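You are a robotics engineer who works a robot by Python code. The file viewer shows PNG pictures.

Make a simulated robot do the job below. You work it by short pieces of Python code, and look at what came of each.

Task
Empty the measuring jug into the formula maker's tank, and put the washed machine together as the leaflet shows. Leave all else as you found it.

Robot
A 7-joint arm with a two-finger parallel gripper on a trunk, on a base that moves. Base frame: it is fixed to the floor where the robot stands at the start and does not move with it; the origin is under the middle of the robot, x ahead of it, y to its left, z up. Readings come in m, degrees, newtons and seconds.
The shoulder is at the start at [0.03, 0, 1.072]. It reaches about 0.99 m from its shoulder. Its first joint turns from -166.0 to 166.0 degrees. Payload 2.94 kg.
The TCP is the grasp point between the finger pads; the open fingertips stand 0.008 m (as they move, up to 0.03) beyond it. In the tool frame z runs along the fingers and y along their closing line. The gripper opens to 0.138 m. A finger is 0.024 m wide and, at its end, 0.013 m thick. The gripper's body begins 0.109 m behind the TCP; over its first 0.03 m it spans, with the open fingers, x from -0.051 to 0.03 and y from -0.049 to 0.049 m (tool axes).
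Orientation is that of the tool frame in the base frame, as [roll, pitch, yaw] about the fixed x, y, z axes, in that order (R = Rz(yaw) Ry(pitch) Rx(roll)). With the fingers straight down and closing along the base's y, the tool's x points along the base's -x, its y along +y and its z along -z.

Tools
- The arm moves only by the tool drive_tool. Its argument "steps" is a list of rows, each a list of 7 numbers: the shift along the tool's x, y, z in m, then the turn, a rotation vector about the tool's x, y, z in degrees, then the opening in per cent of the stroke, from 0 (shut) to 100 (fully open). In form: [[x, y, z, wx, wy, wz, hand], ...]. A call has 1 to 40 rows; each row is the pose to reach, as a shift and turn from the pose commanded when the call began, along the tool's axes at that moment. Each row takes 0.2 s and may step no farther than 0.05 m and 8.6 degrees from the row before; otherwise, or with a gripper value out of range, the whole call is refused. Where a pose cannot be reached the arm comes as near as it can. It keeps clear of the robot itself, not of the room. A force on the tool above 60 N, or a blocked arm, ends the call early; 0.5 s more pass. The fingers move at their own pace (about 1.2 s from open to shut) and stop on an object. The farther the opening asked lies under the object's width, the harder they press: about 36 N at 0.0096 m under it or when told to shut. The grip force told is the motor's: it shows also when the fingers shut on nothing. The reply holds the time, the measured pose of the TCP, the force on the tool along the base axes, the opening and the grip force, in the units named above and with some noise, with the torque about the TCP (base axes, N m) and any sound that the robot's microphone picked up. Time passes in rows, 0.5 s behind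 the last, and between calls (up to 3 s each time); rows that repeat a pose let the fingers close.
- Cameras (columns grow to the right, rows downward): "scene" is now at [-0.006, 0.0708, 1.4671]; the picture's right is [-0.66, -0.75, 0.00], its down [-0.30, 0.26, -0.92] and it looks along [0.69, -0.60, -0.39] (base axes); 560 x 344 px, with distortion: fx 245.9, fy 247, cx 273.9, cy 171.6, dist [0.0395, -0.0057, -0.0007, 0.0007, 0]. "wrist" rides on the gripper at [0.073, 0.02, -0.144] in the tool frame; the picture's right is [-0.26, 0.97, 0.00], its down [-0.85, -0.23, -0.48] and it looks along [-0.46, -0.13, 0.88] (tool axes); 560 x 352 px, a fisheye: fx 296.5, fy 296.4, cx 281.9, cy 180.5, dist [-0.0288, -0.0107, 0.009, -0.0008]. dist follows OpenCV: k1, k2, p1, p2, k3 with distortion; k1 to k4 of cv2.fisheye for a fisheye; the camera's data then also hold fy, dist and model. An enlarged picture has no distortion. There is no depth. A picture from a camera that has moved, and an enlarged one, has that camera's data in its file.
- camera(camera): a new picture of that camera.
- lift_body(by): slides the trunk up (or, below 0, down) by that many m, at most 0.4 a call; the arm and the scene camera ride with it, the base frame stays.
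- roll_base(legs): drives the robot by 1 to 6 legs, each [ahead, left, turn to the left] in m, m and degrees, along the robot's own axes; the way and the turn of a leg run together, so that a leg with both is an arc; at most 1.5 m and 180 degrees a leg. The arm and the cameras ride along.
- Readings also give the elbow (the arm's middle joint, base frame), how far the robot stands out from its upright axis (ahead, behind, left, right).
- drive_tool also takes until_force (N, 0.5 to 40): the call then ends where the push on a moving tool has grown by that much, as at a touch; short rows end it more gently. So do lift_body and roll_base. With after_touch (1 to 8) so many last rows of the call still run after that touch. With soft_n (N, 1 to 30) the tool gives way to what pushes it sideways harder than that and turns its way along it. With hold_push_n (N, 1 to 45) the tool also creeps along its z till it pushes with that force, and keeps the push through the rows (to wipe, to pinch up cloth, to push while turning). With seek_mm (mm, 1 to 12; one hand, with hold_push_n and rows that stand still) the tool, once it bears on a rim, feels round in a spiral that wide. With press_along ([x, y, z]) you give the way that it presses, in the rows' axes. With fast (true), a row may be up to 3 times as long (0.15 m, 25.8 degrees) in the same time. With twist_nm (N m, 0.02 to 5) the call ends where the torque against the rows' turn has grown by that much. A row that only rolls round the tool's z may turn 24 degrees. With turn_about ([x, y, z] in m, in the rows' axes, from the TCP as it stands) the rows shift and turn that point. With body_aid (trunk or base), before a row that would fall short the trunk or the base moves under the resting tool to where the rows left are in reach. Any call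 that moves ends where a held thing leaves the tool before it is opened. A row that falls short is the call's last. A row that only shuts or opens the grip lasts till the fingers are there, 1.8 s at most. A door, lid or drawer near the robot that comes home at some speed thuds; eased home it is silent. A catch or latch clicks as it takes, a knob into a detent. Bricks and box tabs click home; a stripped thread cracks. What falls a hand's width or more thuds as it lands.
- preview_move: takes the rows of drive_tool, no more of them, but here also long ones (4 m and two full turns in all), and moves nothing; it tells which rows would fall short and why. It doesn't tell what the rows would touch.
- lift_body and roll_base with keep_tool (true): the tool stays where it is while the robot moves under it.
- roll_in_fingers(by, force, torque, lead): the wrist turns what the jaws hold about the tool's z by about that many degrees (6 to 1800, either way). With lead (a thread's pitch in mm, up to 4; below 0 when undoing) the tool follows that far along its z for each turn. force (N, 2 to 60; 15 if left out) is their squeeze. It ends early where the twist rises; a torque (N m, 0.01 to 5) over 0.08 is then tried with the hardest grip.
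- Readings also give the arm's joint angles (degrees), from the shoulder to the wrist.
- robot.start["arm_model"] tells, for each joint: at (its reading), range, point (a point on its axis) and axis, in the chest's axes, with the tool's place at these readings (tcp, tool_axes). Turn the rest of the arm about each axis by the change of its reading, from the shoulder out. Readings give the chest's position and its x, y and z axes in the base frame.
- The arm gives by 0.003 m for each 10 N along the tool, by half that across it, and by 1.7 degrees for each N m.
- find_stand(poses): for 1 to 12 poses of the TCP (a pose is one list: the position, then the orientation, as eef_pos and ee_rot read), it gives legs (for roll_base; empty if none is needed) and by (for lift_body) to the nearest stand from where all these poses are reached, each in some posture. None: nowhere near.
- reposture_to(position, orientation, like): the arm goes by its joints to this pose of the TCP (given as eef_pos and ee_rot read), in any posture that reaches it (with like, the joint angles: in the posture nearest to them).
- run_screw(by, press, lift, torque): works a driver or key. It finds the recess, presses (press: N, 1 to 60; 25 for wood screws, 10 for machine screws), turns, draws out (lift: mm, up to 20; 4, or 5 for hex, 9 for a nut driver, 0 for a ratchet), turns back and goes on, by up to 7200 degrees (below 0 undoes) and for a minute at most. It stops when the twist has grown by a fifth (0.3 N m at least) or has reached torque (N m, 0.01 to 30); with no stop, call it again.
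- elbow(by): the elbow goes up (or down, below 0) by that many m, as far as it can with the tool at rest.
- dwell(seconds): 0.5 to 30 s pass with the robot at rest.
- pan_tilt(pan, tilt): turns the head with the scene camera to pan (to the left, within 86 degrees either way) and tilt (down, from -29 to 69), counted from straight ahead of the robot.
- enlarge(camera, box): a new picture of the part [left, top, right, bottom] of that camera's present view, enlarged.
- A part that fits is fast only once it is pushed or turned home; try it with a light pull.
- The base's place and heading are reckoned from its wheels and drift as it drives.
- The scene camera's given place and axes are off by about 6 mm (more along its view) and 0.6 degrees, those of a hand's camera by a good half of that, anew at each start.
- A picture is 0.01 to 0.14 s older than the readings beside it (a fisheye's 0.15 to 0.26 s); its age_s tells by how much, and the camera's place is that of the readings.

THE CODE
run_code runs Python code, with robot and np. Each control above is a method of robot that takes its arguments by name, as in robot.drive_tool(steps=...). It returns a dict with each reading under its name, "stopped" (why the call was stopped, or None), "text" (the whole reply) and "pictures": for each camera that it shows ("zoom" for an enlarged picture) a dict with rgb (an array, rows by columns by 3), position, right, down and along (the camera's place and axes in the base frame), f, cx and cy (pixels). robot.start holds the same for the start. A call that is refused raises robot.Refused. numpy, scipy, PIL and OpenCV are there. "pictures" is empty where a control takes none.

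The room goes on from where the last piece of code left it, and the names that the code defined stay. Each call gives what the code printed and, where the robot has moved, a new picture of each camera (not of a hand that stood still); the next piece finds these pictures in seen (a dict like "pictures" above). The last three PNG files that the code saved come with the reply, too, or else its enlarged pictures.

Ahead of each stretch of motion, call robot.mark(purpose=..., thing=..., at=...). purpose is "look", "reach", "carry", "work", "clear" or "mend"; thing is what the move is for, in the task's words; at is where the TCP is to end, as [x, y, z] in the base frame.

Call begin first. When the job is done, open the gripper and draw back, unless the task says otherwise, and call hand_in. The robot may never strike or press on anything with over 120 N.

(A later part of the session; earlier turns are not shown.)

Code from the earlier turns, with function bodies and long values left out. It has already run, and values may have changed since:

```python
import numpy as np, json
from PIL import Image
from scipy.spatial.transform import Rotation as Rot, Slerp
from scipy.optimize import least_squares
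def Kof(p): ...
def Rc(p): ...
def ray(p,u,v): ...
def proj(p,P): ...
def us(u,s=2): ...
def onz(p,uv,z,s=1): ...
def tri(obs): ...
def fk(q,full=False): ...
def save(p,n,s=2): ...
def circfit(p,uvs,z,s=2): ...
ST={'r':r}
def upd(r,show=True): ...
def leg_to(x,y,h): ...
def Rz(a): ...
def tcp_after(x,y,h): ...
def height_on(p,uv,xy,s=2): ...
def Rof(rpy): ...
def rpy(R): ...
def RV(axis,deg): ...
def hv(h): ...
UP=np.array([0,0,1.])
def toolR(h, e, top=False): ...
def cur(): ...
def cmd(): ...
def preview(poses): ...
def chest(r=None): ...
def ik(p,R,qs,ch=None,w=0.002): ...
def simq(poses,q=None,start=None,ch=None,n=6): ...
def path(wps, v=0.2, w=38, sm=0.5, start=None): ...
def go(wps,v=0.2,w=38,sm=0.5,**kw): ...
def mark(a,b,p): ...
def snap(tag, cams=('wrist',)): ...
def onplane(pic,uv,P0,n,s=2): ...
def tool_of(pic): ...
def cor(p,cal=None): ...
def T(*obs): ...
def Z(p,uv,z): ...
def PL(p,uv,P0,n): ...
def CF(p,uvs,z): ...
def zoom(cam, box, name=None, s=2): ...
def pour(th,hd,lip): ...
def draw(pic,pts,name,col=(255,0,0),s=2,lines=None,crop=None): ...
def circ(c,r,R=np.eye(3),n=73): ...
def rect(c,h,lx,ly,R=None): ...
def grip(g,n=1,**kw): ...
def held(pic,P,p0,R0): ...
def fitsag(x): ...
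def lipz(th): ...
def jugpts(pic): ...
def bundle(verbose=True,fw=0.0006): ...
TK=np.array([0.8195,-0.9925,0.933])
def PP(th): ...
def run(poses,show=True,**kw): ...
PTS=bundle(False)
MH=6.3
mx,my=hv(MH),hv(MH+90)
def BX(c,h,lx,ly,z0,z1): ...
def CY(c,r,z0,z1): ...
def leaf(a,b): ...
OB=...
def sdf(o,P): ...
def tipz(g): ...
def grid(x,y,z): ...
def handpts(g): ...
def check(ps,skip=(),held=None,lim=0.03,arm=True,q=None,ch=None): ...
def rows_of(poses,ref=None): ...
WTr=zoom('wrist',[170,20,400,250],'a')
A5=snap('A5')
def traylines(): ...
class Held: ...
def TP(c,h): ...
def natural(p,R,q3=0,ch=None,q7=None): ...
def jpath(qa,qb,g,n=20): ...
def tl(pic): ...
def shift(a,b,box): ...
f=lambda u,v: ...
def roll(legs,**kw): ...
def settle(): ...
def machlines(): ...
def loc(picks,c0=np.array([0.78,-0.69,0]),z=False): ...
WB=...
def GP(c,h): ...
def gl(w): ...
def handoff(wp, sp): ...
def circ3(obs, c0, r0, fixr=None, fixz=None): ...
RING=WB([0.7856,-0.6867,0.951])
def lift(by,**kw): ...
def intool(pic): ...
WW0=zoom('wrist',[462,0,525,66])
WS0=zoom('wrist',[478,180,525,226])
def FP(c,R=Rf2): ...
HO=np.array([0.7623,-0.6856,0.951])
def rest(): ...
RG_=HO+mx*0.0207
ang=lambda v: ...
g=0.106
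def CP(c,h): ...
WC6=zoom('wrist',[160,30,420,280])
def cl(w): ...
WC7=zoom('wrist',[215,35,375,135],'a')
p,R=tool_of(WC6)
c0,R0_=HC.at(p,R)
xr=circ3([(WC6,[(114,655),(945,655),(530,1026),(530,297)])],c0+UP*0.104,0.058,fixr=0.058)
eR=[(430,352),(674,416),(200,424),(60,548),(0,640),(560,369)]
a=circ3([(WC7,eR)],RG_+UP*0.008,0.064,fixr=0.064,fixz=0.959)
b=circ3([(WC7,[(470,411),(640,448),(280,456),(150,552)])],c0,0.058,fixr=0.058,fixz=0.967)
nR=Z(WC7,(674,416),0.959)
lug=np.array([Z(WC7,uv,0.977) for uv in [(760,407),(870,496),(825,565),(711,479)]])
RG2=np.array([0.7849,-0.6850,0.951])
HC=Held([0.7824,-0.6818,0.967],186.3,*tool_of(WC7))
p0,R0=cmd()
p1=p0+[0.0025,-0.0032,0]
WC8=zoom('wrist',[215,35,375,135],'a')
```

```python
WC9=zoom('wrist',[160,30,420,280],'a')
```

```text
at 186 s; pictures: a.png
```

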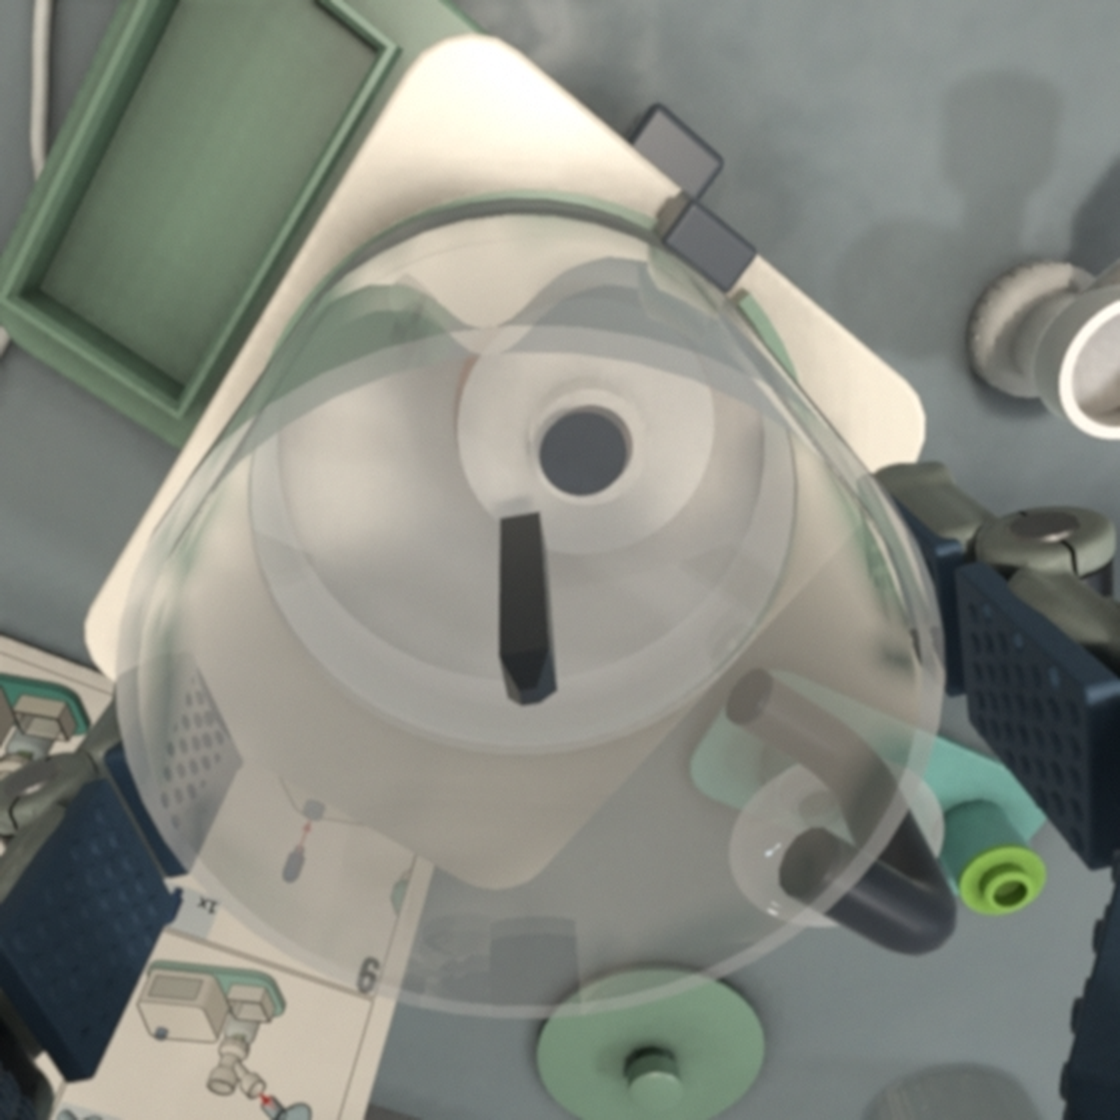

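```python
def posefit(c0,R0,circles=(),points=(),prior=None):
    def f(x):
        R=Rot.from_rotvec(x[3:]).as_matrix()@R0;c=c0+x[:3];out=[]
        for pic,cz,r_,uvs in circles:
            q=cor(pic);cc=c+R[:,2]*cz;C=circ(cc,r_,R,n=2881)
            for uv in uvs:
                o,d=ray(q,*us(uv));e=np.linalg.norm(np.cross(C-o,d),axis=1).min();P=o+d*((cc-o)@R[:,2])/(d@R[:,2]);out.append([e*np.sign(np.linalg.norm(P-cc)-r_)])
        for pic,P,uv in points:
            o,d=ray(cor(pic),*us(uv));out.append(np.cross(c+R@np.array(P)-o,d))
        out.append(x*(1e-4 if prior is None else np.array(prior)))
        return np.concatenate(out)
    s=least_squares(f,np.zeros(6)+1e-4,x_scale=[.001]*3+[.01]*3,jac='3-point',diff_step=1e-2)
    R=Rot.from_rotvec(s.x[3:]).as_matrix()@R0;c=c0+s.x[:3];print('pose',c,'axis tilt deg',np.degrees(R[:2,2]),'yaw',round(rpy(R)[2],1),'max mm',round(np.abs(s.fun).max()*1000,2));return c,R
c6,R6=np.array([0.7824,-0.6818,0.967]),Rz(186.3)
feat=[((692,221),(694,201),0.010),((752,272),(756,253),0.010),((584,464),(582,453),0.032),((503,529),(501,517),0.032),((541,523),(539,511),0.032),((527,688),(529,698),0.092),((810,865),(806,860),0.086),((752,711),(748,698),0.032)]
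mp=[R6.T@(Z(WC6,a,c6[2]+h)-c6) for a,b,h in feat];print(np.round(mp,4))
posefit(c6,R6,[(WC6,0.104,0.058,[(114,655),(945,655),(530,1026),(530,297)]),(WC6,0.032,0.0547,[(253,505),(796,505),(530,772)]),(WC7,0,0.058,[(470,411),(640,448),(280,456),(150,552)])])
c9,R9=posefit(*HC.at(*tool_of(WC9)),[(WC9,0.104,0.058,[(116,665),(945,665),(530,1018),(530,325)]),(WC9,0.032,0.0547,[(249,490),(796,490),(530,750)]),(WC8,0,0.058,[(470,373),(640,407),(280,413),(150,500)])],[(WC9,P,f_[1]) for P,f_ in zip(mp,feat)])
a=circ3([(WC8,[(470,359),(700,410),(260,409),(857,531),(945,680),(40,635)])],RG2+UP*0.008,0.064,fixr=0.064,fixz=0.959)
print('cover',CF(WC9,[(458,428),(714,428),(585,555)],0.9655)[0]+mx[:2]*0.0207, 'nL',Z(WC8,(857,531),0.959)-WB(PTS['nL'])+RING)
print('foot z range',circ(c9,0.058,R9)[:,2].min(),circ(c9,0.058,R9)[:,2].max())
```

```text
[[ 0.0667  0.0082  0.01  ]
 [ 0.0666 -0.0074  0.01  ]
 [ 0.0205  0.0008  0.032 ]
 [ 0.0004  0.0058  0.032 ]
 [ 0.0059  0.0004  0.032 ]
 [-0.0003 -0.0001  0.092 ]
 [-0.0022 -0.0626  0.086 ]
 [-0.0017 -0.0627  0.032 ]]
pose [ 0.7824 -0.682   0.9668] axis tilt deg [0.0601 0.3239] yaw -173.6 max mm 0.45
pose [ 0.7831 -0.6886  0.9577] axis tilt deg [2.6747 3.1383] yaw -174.1 max mm 1.28
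circ [ 0.7856 -0.6839  0.959   0.064 ] max mm 0.26
cover [ 0.7857 -0.6838] nL [ 0.7864 -0.6844  0.9508]
foot z range 0.9535329280245113 0.9618787213405557
at 186 s; pictures: none, as the robot has not moved
```

```python
RG2=np.array([0.7857,-0.6840,0.951]);p,R=tool_of(WC9);HC.c=R.T@(c9-p);HC.R=R.T@R9;ST['cmd']=(p,R)
mark('mend','powder container',CP(RG2,186.3)[0])
go([CP(RG2+UP*0.0115,186.3)+(0.012,)],w=6,sm=0.3);rest();settle()
WC10=zoom('wrist',[215,35,375,135],'a');WC11=zoom('wrist',[160,30,420,280])
RG_=RG2;draw(WC11,None,'b',lines=cl(WC11));print((HC.at(*tool_of(WC11))[0]-RG2)*1000)
```

```text
t 187.7 pos [ 0.7877 -0.683   1.0453] rot [-179.3, 3.9, -122.2] F [0.8, 0.3, -0.7] T [-0.02, 0.04, 0.01] open 0.1152 grip 29.8
  q [27.8, 48.2, -33.7, 62.0, 29.2, 76.4, -99.7] elbow [0.5024, -0.4826, 1.3693] base [0.1931, -0.421, 17.3] chest z 1.1511 stopped None
  >> joints allow a turn about the tool's z of: [280.0, -80.0]
  rows 5 off mm [ 1.2 -0.6 -2. ] deg [-0.08 -0.05 -0.35]
[-0.766  -0.3816  9.1358]
at 188 s; pictures: scene, wrist, a.png, b.png
```

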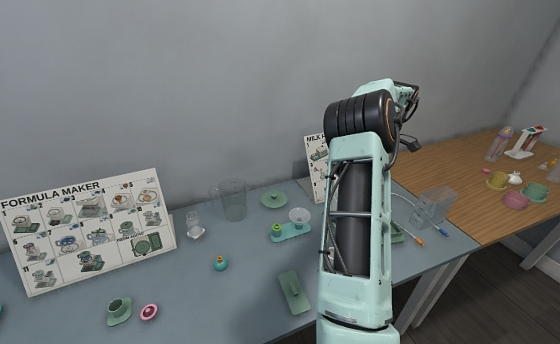

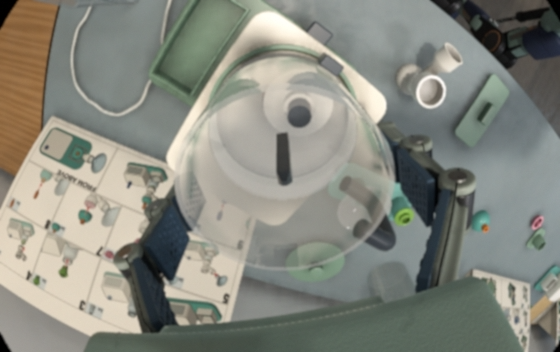

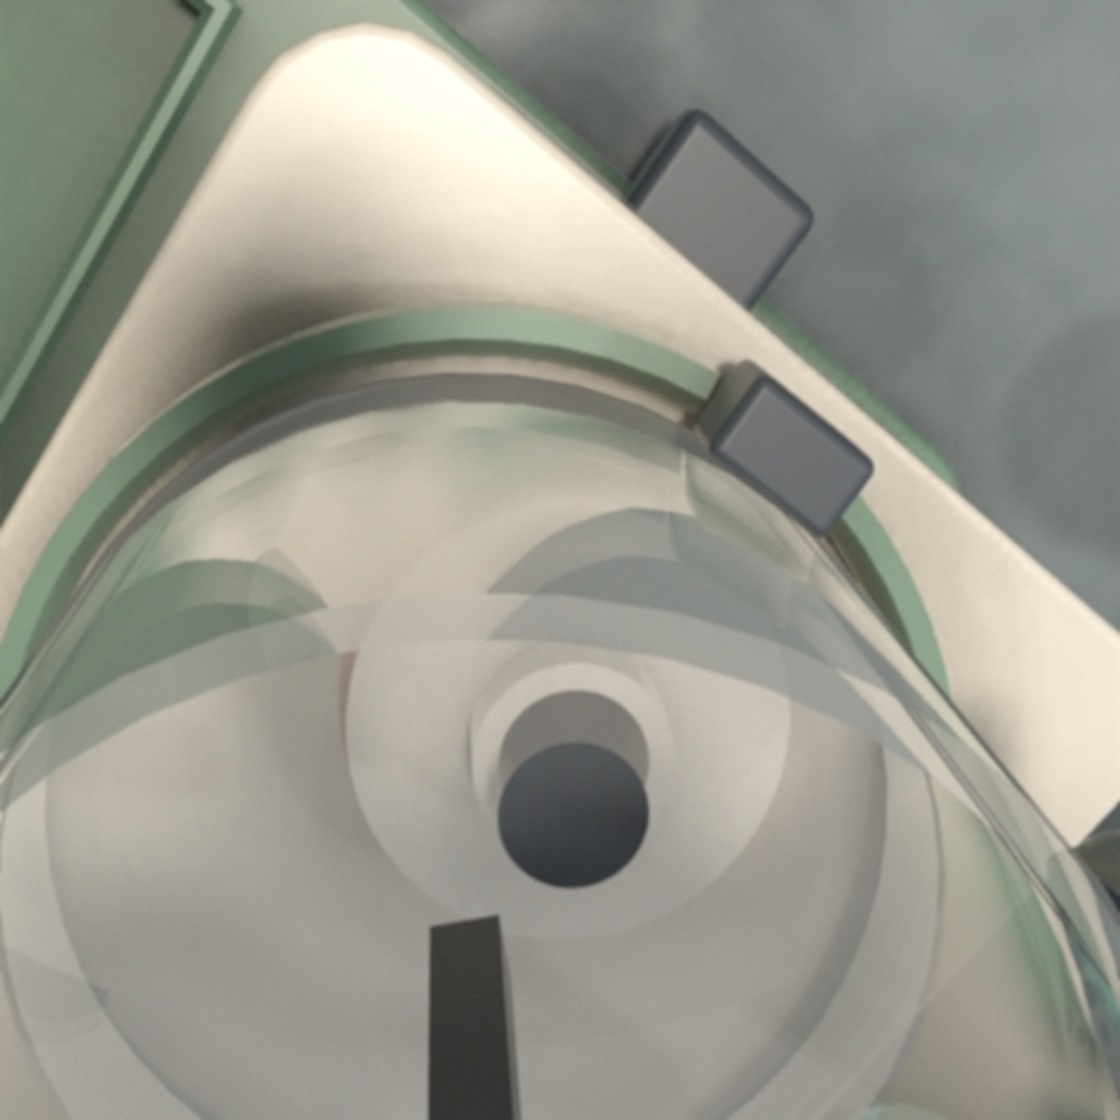

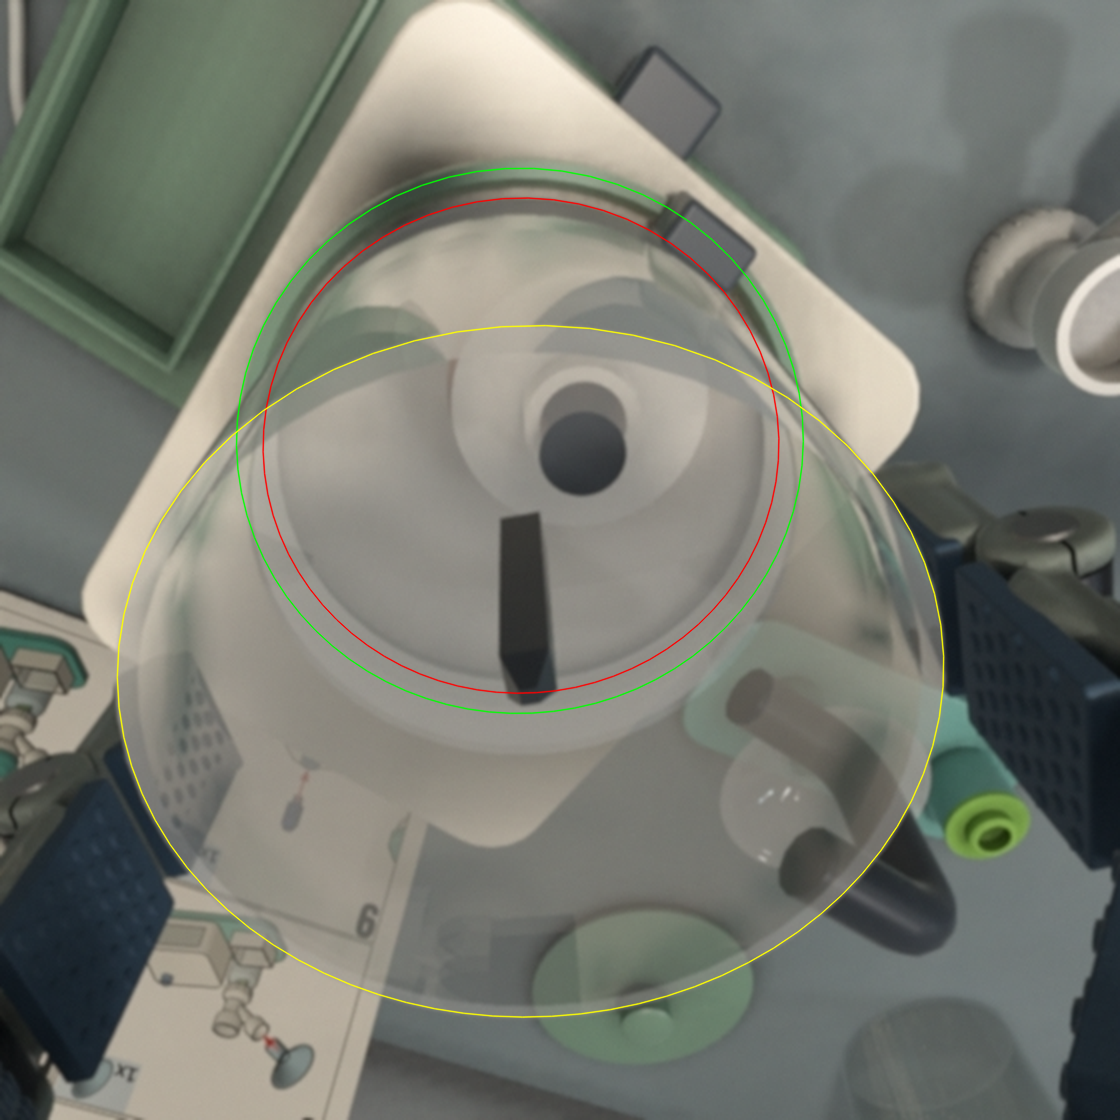

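```python
a=circ3([(WC10,[(470,309),(718,372),(220,372),(80,496),(0,640),(900,560),(950,690)])],RG2+UP*0.008,0.064,fixz=0.959)
a2=circ3([(WC10,[(470,339),(700,396),(230,402),(100,512),(880,585),(845,522)])],RG2+UP*0.008,0.0595,fixz=0.959)
c,R=HC.at(*tool_of(WC10));print(c)
b=circ3([(WC10,[(470,373),(640,405),(280,413),(150,502)])],c,0.058,fixr=0.058,fixz=c[2])
lug=np.array([Z(WC10,uv,c[2]+0.01) for uv in [(763,373),(875,467),(825,536),(712,446)]]);print((lug-b[:3])@my)
```

```text
circ [ 0.7843 -0.6846  0.959   0.0638] max mm 0.23
circ [ 0.7839 -0.6852  0.959   0.0601] max mm 0.24
[ 0.7849 -0.6844  0.9601]
circ [ 0.785  -0.6842  0.9601  0.058 ] max mm 0.08
[-0.0087  0.0078  0.0083 -0.0084]
at 188 s; pictures: none, as the robot has not moved
```

```python
p0,R0=cmd();mark('carry','powder container',p0-UP*0.009)
go([(p0+[-0.0006,-0.0002,-0.014],R0,g,0.014)],sm=0.2,until_force=5)
print('foot',(HC.at(*cur())[0]-RG2)*1000)
WC12=zoom('wrist',[215,35,375,135],'a')
```

```text
t 190.1 pos [ 0.7861 -0.6847  1.0368] rot [-179.3, 4.0, -122.2] F [-0.2, 0.4, 0.1] T [0.05, 0.02, -0.04] open 0.1152 grip 30.6
  q [27.9, 48.5, -33.3, 63.1, 29.4, 75.1, -99.9] elbow [0.5032, -0.4829, 1.3669] base [0.1931, -0.4211, 17.3] chest z 1.1511 stopped stopped in row 6: the force on the tool changed by as much as was asked; the commanded pose now lies on the row's line, as far along as the tool got
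  >> joints allow a turn about the tool's z of: [290.0, -80.0]
  >> stopped in row 6: the force on the tool changed by as much as was asked; the commanded pose now lies on the row's line, as far along as the tool got
foot [-0.2716 -2.306   0.9643]
at 190 s; pictures: scene, wrist, a.png
```

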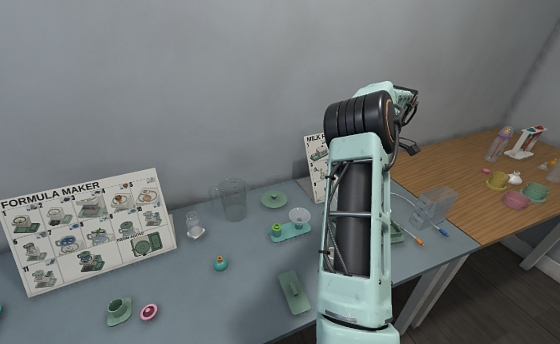

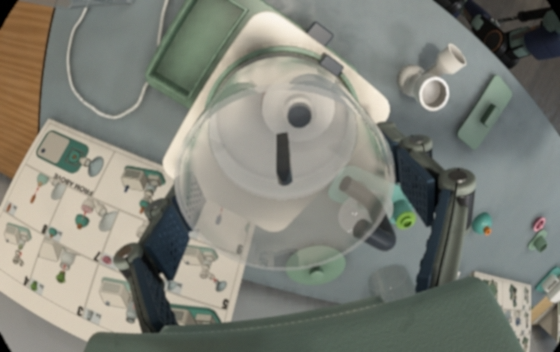

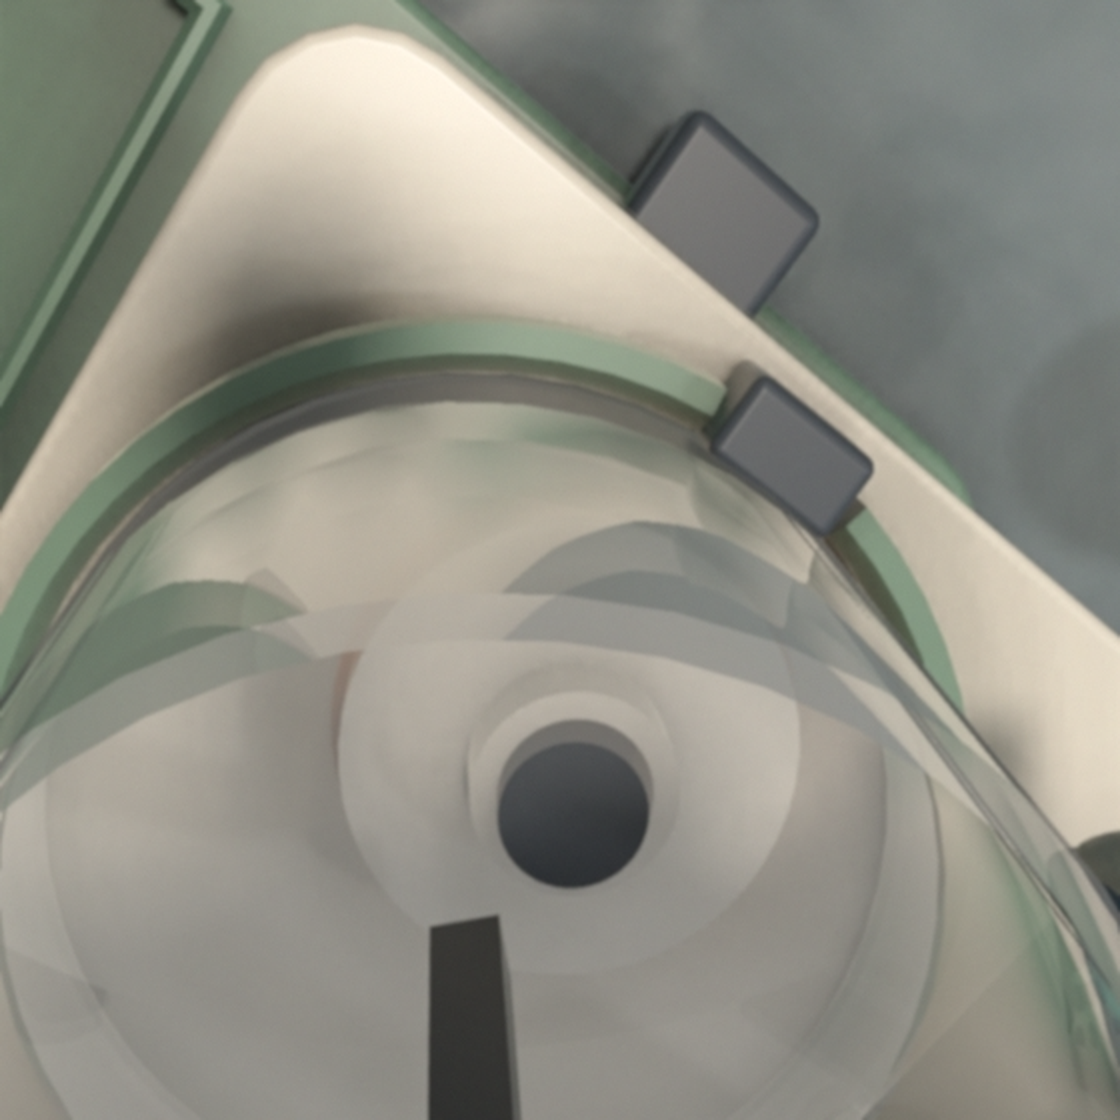

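```python
pN,R0=cmd();g=0.102;mark('work','powder container',pN)
run([(pN-UP*d,R0,g) for d in (0.002,0.004,0.006,0.008,0.0095)])
print('foot',(HC.at(*cur())[0]-RG2)*1000)
```

```text
t 191.3 pos [ 0.7859 -0.6847  1.0366] rot [-179.3, 4.0, -122.1] F [0.2, 2.4, 16.7] T [0.12, 0.14, -0.1] open 0.1152 grip 30.9
  q [28.0, 48.7, -33.1, 62.9, 29.4, 75.0, -100.0] elbow [0.502, -0.4829, 1.3679] base [0.1931, -0.4211, 17.3] chest z 1.1515 stopped None
  >> joints allow a turn about the tool's z of: [290.0, -80.0]
  rows 5 off mm [ 0.4 -2.1  9.3] deg [ 0.22 -0.15 -0.  ]
foot [-0.4688 -2.3071  0.7643]
at 191 s; pictures: scene, wrist
```

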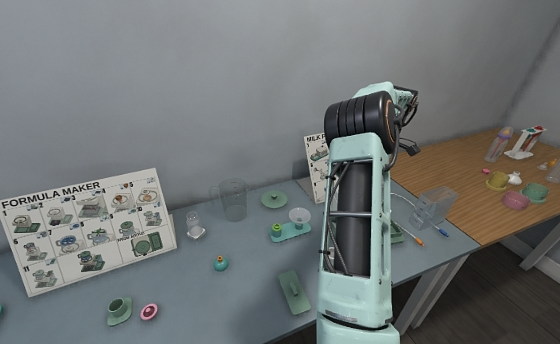

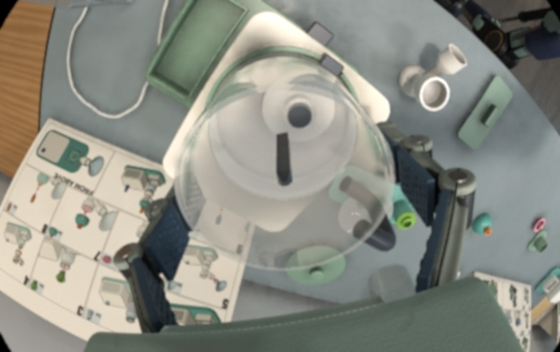

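```python
a=Image.fromarray(WW0['rgb']).resize((1120,1120),Image.LANCZOS);a.save('a.png');save(WS0,'b');print(ST['r']['trunk travel left (down, up)'])
```

```text
[-0.372, 0.082]
at 191 s; pictures: a.png, b.png
```

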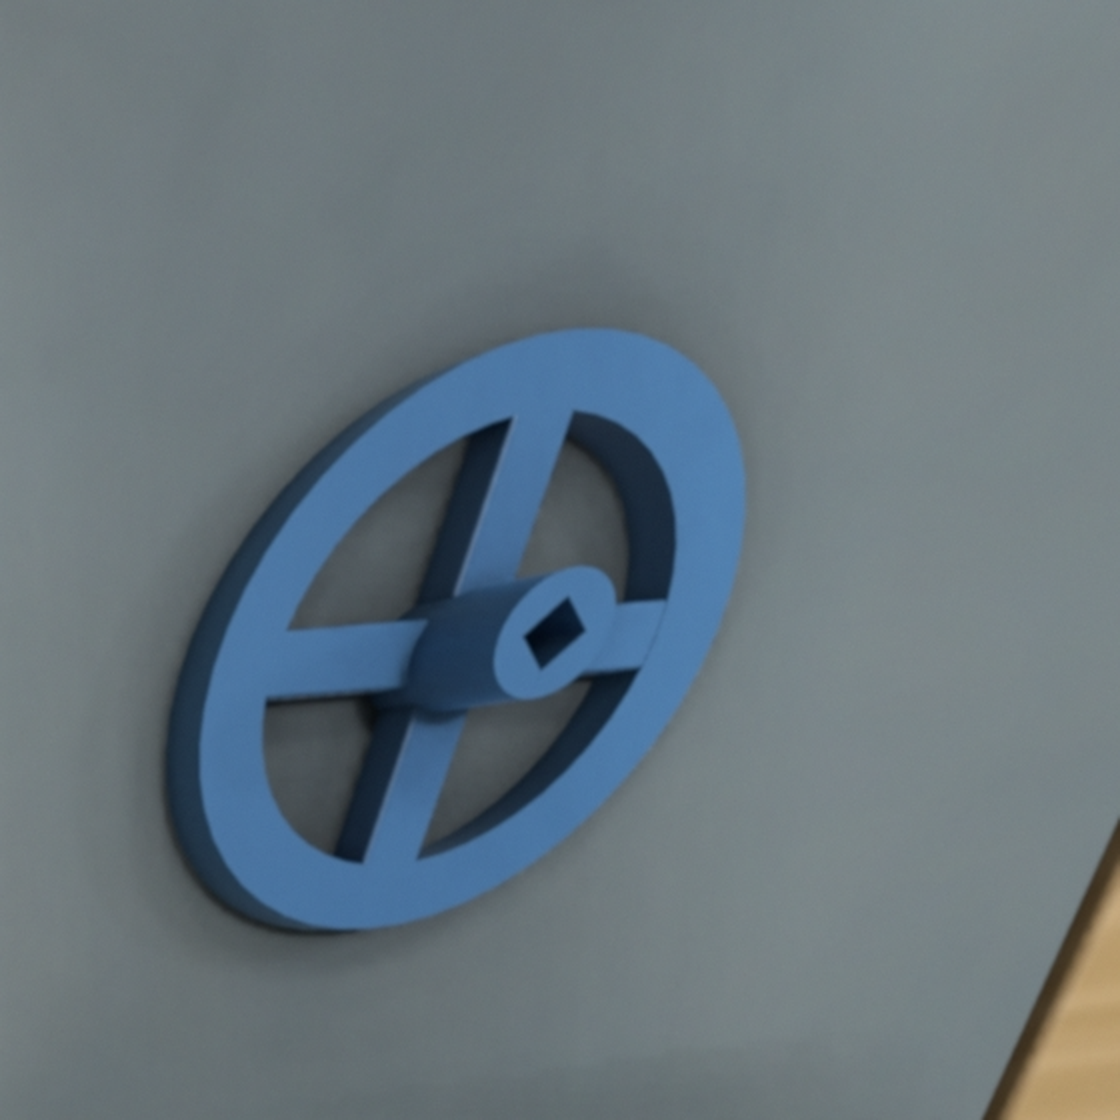

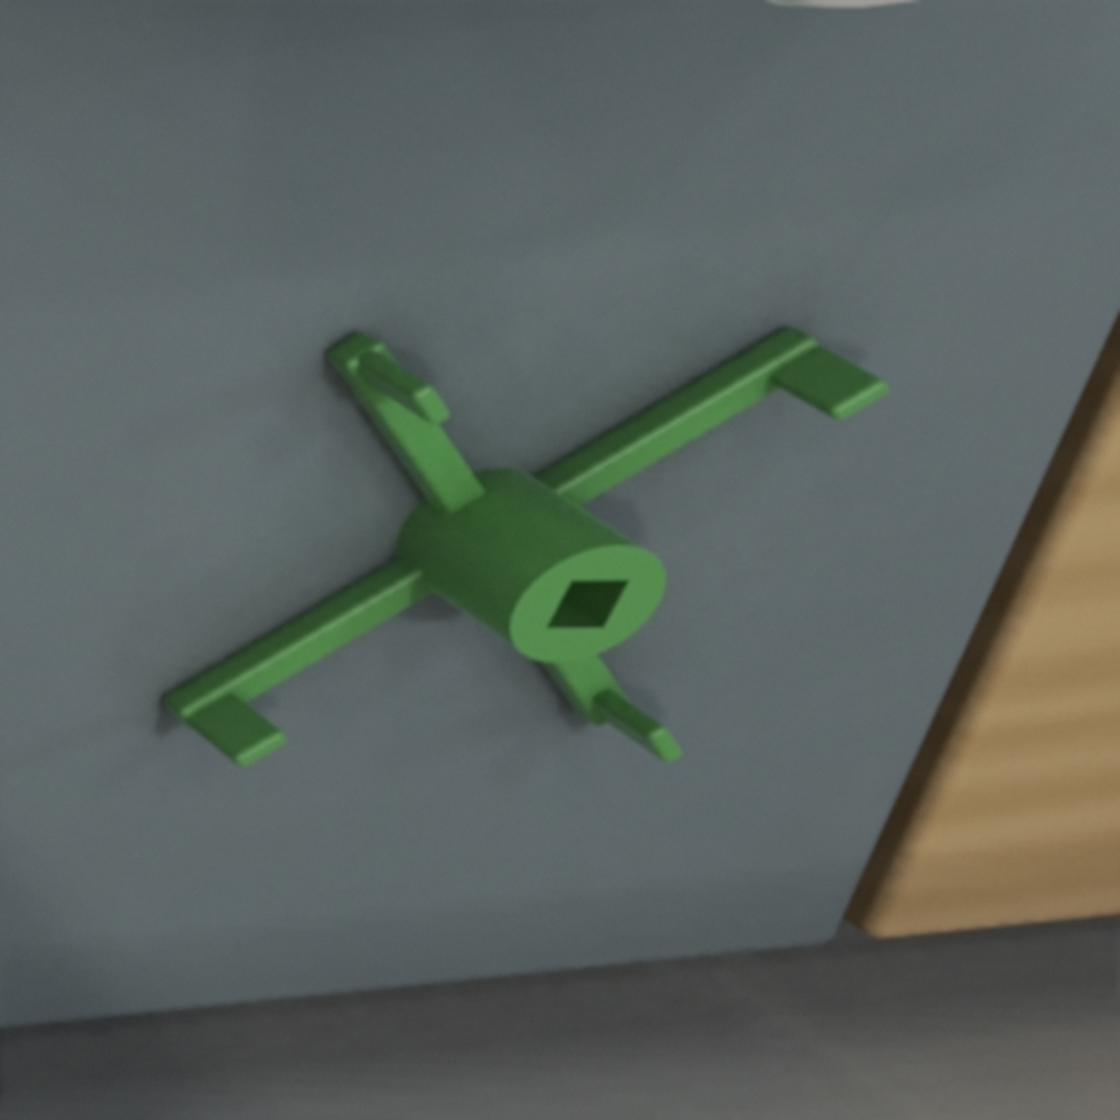

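```python
TZ=0.780
wc,wr,e=CF(WW0,[(199,765),(600,328),(746,490),(350,928),(640,750),(380,425)],0.789);print('wheel',wc,wr,e,height_on(cor(WW0),(555,633),wc))
print(ang(Z(WW0,(389,861),0.789)-Z(WW0,(544,414),0.789)),ang(Z(WW0,(652,635),0.789)-Z(WW0,(277,665),0.789)))
sq=np.array([Z(WW0,uv,0.806) for uv in [(570,597),(586,630),(540,670),(524,637)]]);print(np.linalg.norm(sq-np.roll(sq,1,0),axis=1),CF(WW0,[(494,660),(585,565),(617,605),(525,700)],0.806))
t=np.array([Z(WS0,uv,0.783) for uv in [(358,352),(808,338),(612,715),(175,708)]]);sc=t.mean(0);print('stirrer',sc,ang(t[2]-t[0]),ang(t[1]-t[3]),np.linalg.norm(t[1]-t[3]),height_on(cor(WS0),(588,604),sc))
def UV(P): return np.array([np.r_[P[:2],0]@hv(17),np.r_[P[:2],0]@hv(107)])
print('uv wheel',UV(wc),'stirrer',UV(sc),'ring',UV(RG2),'lid',UV(PTS['knob']),'base',UV(chest()[0]),'tank',UV(TK),'tanklid',UV([0.574,-0.416]))
print('edge',[UV(Z(WTr,uv,0.78)) for uv in [(0,865),(90,1000)]])
def stand(u,v,z,h=17): return (hv(17)*u+hv(107)*v+UP*z,Rz(h))
for u,v in [(0.07,-0.15),(0.17,-0.15),(0.17,0.3),(0.17,0.38),(0.17,-0.7),(0.17,-0.45)]:
    ch=stand(u,v,1.15)
    print(u,v,[(n,np.round(natural(P,toolR(17,90),-20,ch)[0][3]),natural(P,toolR(17,90),-20,ch)[1]) for n,P in [('wheel',np.r_[wc,0.823]),('stir',np.r_[sc[:2],0.82]),('shaft',RG2+UP*0.17),('lid',PTS['knob']+UP*0.02)]])
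a=Image.fromarray(A5['wrist']['rgb']).crop((0,60,200,352));a.resize((600,876),Image.LANCZOS).save('a.png')
```

```text
wheel [0.3687 0.4428] 0.05247059404075558 0.0009553010210625809 [0.3688 0.4429 0.8095]
12.923506331344386 103.14587771735715
[0.009  0.0083 0.0091 0.0084] (array([0.3679, 0.446 ]), np.float64(0.011377513296853194), np.float64(2.0120425622542626e-05))
stirrer [0.701  0.6276 0.783 ] 55.081566168891975 144.32288389137108 0.0997775825565599 [0.7011 0.6275 0.8024]
uv wheel [0.482  0.3157] stirrer [0.8538 0.3952] ring [ 0.5514 -0.8838] lid [ 0.8467 -0.6706] base [ 0.0637 -0.4569] tank [ 0.4935 -1.1887] tanklid [ 0.4273 -0.5656]
edge [array([ 0.341 , -0.3261]), array([ 0.3399, -0.4128])]
0.07 -0.15 [('wheel', np.float64(75.0), 0.0), ('stir', np.float64(11.0), 0.1274), ('shaft', np.float64(11.0), 0.1004), ('lid', np.float64(11.0), 0.1139)]
0.17 -0.15 [('wheel', np.float64(91.0), 0.0), ('stir', np.float64(11.0), 0.0792), ('shaft', np.float64(11.0), 0.0754), ('lid', np.float64(11.0), 0.0662)]
0.17 0.3 [('wheel', np.float64(143.0), 0.0), ('stir', np.float64(54.0), 0.0), ('shaft', np.float64(11.0), 0.3372), ('lid', np.float64(11.0), 0.2935)]
0.17 0.38 [('wheel', np.float64(142.0), 0.0), ('stir', np.float64(57.0), 0.0), ('shaft', np.float64(11.0), 0.3982), ('lid', np.float64(11.0), 0.3477)]
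0.17 -0.7 [('wheel', np.float64(11.0), 0.2104), ('stir', np.float64(11.0), 0.3847), ('shaft', np.float64(110.0), 0.0), ('lid', np.float64(60.0), 0.0)]
0.17 -0.45 [('wheel', np.float64(11.0), 0.0585), ('stir', np.float64(11.0), 0.2212), ('shaft', np.float64(74.0), 0.0), ('lid', np.float64(44.0), 0.0)]
at 191 s; pictures: a.png
```

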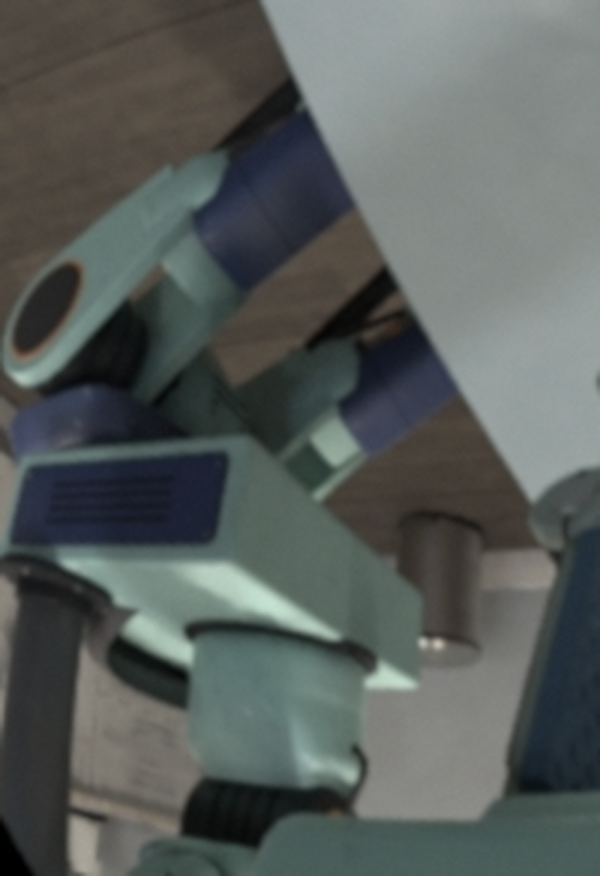

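```python
OB['cont']=CY(RG2,0.0585,0.951,1.055);OB['chandle']=BX(RG2+my*0.078,MH+90,0.04,0.012,0.977,1.044);OB.pop('cover')
WHC=np.r_[wc,0.8095];Rw=toolR(73,90);pw=WHC+UP*(0.0297-0.016)
pn,Rn=cur();ST['g']=0.135
w1=[(pn+UP*0.07,Rn,0.135,0.1),((0.72,-0.45,1.11),toolR(60,90),0.09),((0.6,-0.1,1.02),toolR(67,90),0.05),(pw+UP*0.075-hv(107)*0.24,Rw,0.042)]
ps=path(w1,start=(pn,Rn));check(ps);preview(ps);ST['g']=g
```

```text
rows 31 near {'cont': (0.0094, 1)}
  ik err 0.0 q end [-61.  62. -17.  56.  17.  64. -10.] min [ -61.   19.  -37.   56.   12.   54. -100.] max [ 29.  62. -17. 104.  29.  82. -10.]
every row is in reach
at 191 s; pictures: scene, wrist
```

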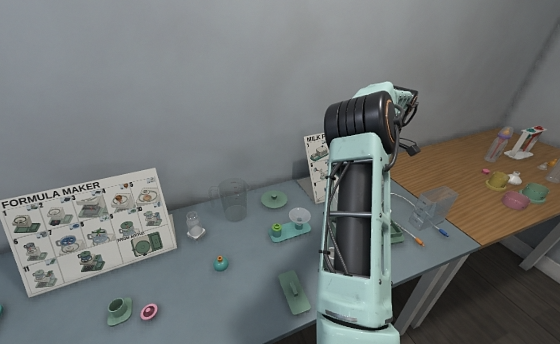

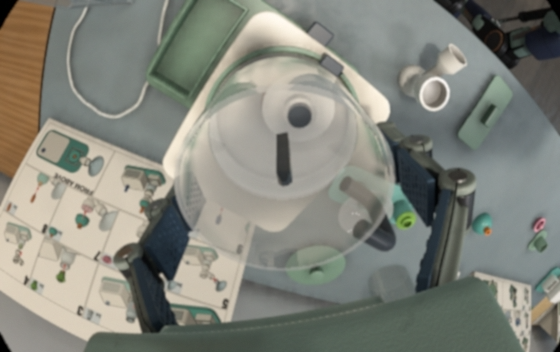

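```python
run([(pN-UP*d,R0,g) for d in (0.0115,0.013)])
mark('clear','powder container',w1[0][0])
pn=cur()[0];pn=np.r_[pN[:2],pn[2]]
run([(pn-UP*0.005,R0,g),(pn-UP*0.001,R0,g),(pn-UP*0.001,R0,0.135)],show=False)
ps=path(w1);run(ps[:5],show=False);mark('reach','wheel',pw);run(ps[5:])
SC7=zoom('scene',[325,140,420,235],'b')
roll([[0,0.24,0]]);rest();settle()
WW1=zoom('wrist',[195,20,375,190],'a')
```

```text
t 192.1 pos [ 0.7856 -0.6839  1.0349] rot [-179.0, 4.0, -122.0] F [0.2, 1.6, 20.3] T [0.11, 0.11, 0.12] open 0.1152 grip 31.5
  q [28.0, 48.6, -33.0, 63.4, 29.4, 74.4, -100.4] elbow [0.5013, -0.4809, 1.367] base [0.1931, -0.4211, 17.3] chest z 1.1524 stopped None
  >> joints allow a turn about the tool's z of: [290.0, -80.0]
  rows 2 off mm [ 0.1 -1.3 11.1] deg [ 0.06 -0.4   0.08]
t 200.5 pos [0.437  0.2107 0.8997] rot [-179.8, 0.1, -106.9] F [0.1, -0.2, 0.0] T [0.01, -0.02, 0.02] open 0.0425 grip 0.0
  q [-61.4, 61.0, -16.0, 57.2, 15.3, 63.6, -9.3] elbow [0.2962, -0.0867, 1.2963] base [0.1931, -0.4211, 17.3] chest z 1.1506 stopped None
  >> joints allow a turn about the tool's z of: [200.0, -180.0]
  rows 27 off mm [-1.8 -2.6  1.5] deg [ 0.04 -0.22  0.1 ]
t 203.2 pos [0.3643 0.4398 0.9004] rot [-179.7, 0.1, -106.9] F [0.4, -0.5, -0.2] T [0.0, -0.03, 0.02] open 0.0425 grip 0.0
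  q [-61.3, 60.8, -16.0, 57.4, 15.3, 63.4, -9.4] elbow [0.227, 0.14, 1.2979] base [0.1223, -0.1902, 17.0] chest z 1.151 stopped None
at 204 s; pictures: scene, wrist, b.png, a.png
```

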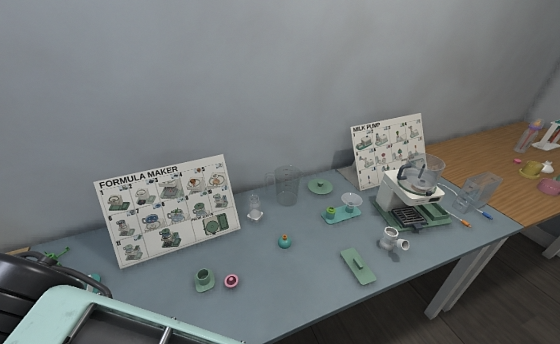

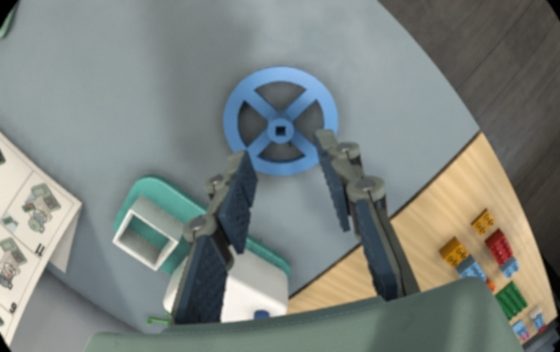

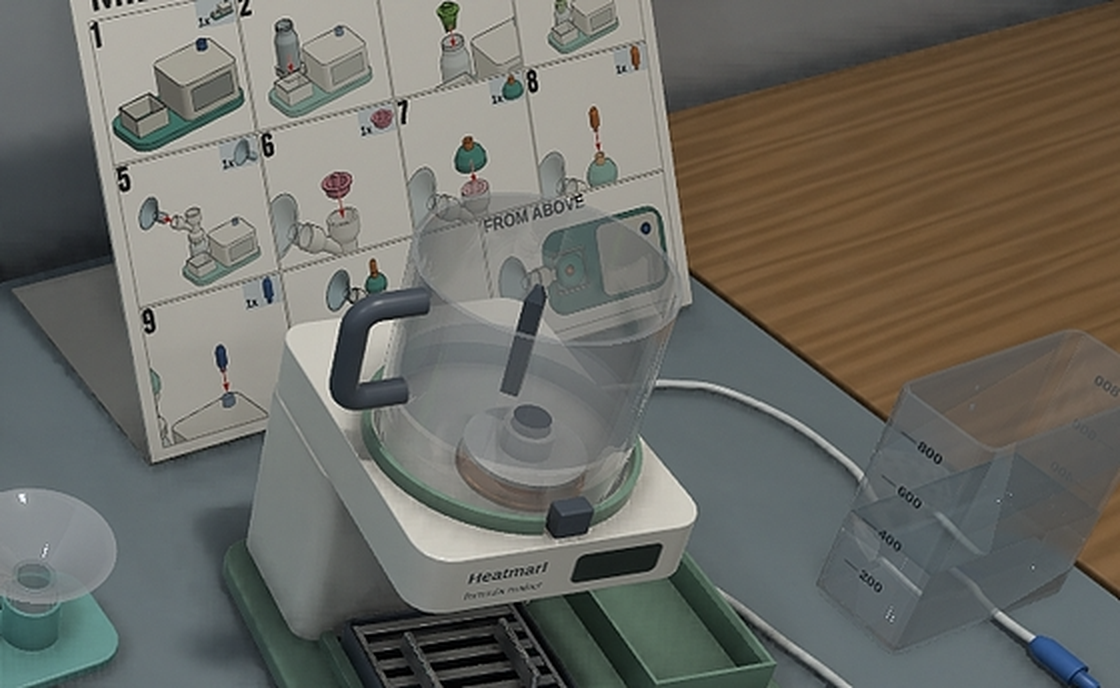

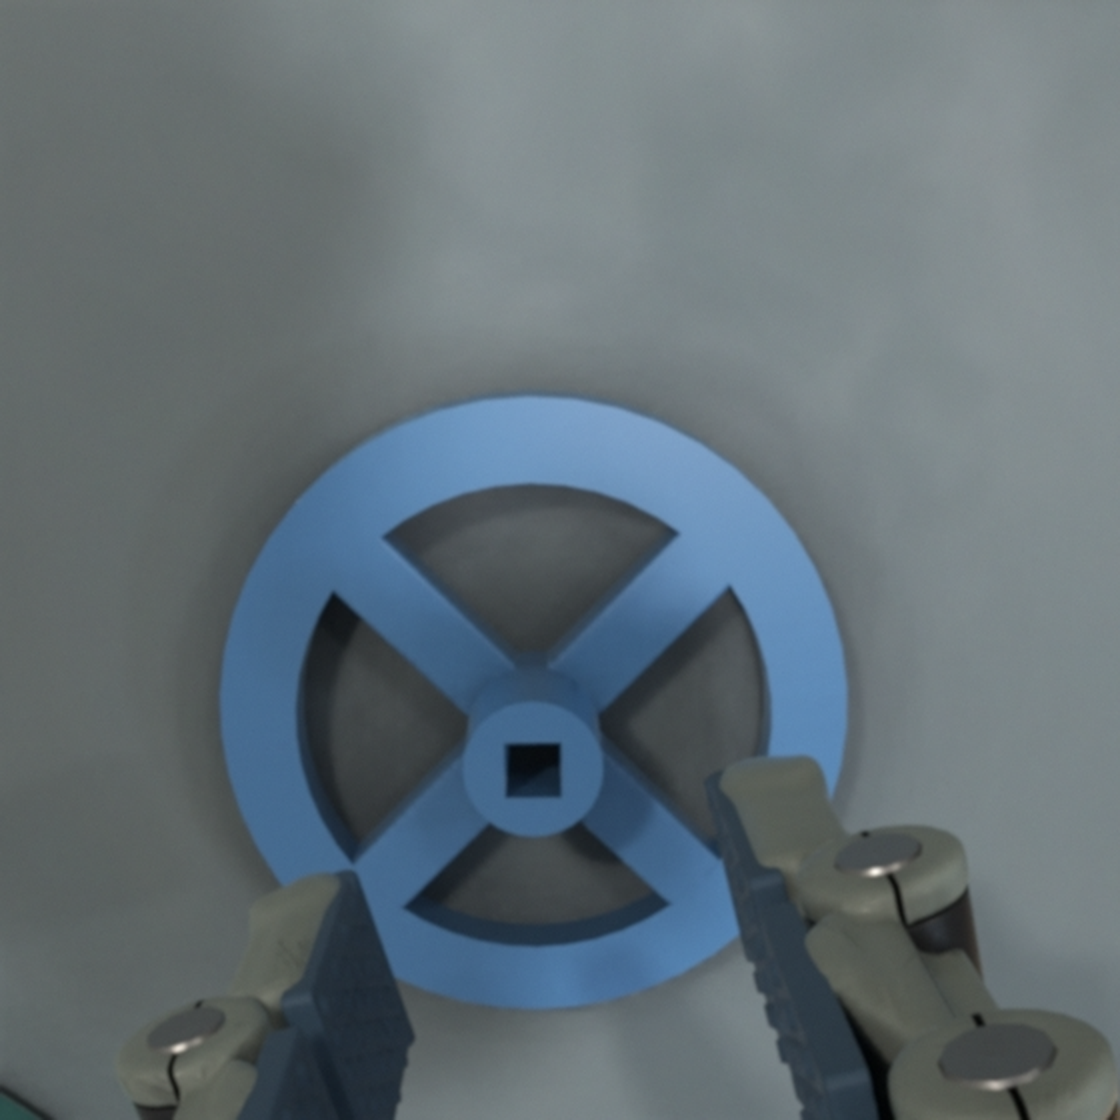

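```python
ew=[(220,700),(535,395),(848,700),(535,1009)]
for z in (0.786,0.789):
    c,r_,e=CF(WW1,ew,z);h=height_on(cor(WW1),(533,770),c);print(z,c,r_,h,CF(WW1,[(463,768),(604,768),(533,701),(533,837)],h[2]))
print(ang(Z(WW1,(695,882),0.787)-Z(WW1,(358,564),0.787)),ang(Z(WW1,(379,885),0.787)-Z(WW1,(705,559),0.787)))
print(T((WW0,(555,633)),(WW1,(533,770))))
```

```text
0.786 [0.3672 0.4414] 0.05341793584918449 [0.3673 0.4414 0.8066] (array([0.3673, 0.4415]), np.float64(0.011250898918617486), np.float64(2.2979397589328876e-05))
0.789 [0.3667 0.4407] 0.052804963441636585 [0.3668 0.4406 0.8093] (array([0.3668, 0.4407]), np.float64(0.011121794517856519), np.float64(2.271570832491389e-05))
103.2584911869025 13.186882009957014
(array([0.3679, 0.4415, 0.8097]), [0.0014, 0.0014])
at 204 s; pictures: none, as the robot has not moved
```

```python
WHC=np.array([0.367,0.441,0.808]);pw=WHC+UP*(0.0295-0.0155)
go([(pw+UP*0.03,Rw,0.04,0.09),(pw,Rw,0.038,0.05)],sm=0.4)
g=0.008;grip(g,1)
WW2=zoom('wrist',[190,50,380,240],'a')
```

```text
t 205.6 pos [0.3677 0.4418 0.8224] rot [-179.7, 0.0, -106.9] F [0.1, 0.9, 0.1] T [0.03, -0.01, 0.0] open 0.0394 grip 0.1
  q [-60.2, 68.2, -14.4, 55.6, 15.5, 57.6, -9.5] elbow [0.234, 0.1568, 1.2532] base [0.1222, -0.1899, 17.0] chest z 1.151 stopped None
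  >> joints allow a turn about the tool's z of: [200.0, -180.0]
  rows 8 off mm [0.7 0.8 0.4] deg [-0.09 -0.29  0.1 ]
t 206.4 pos [0.3678 0.4419 0.8224] rot [-179.7, 0.1, -106.9] F [-0.4, -0.4, 0.0] T [-0.02, -0.01, 0.0] open 0.0221 grip 35.8
  q [-60.2, 68.2, -14.4, 55.6, 15.5, 57.6, -9.5] elbow [0.234, 0.1568, 1.2532] base [0.1222, -0.1899, 17.0] chest z 1.151 stopped None
  >> mean force: [-0.2, -0.13, 0.14]
  >> joints allow a turn about the tool's z of: [200.0, -180.0]
  rows 1 off mm [0.8 0.9 0.4] deg [ 0.01 -0.32  0.1 ]
at 206 s; pictures: scene, wrist, a.png
```

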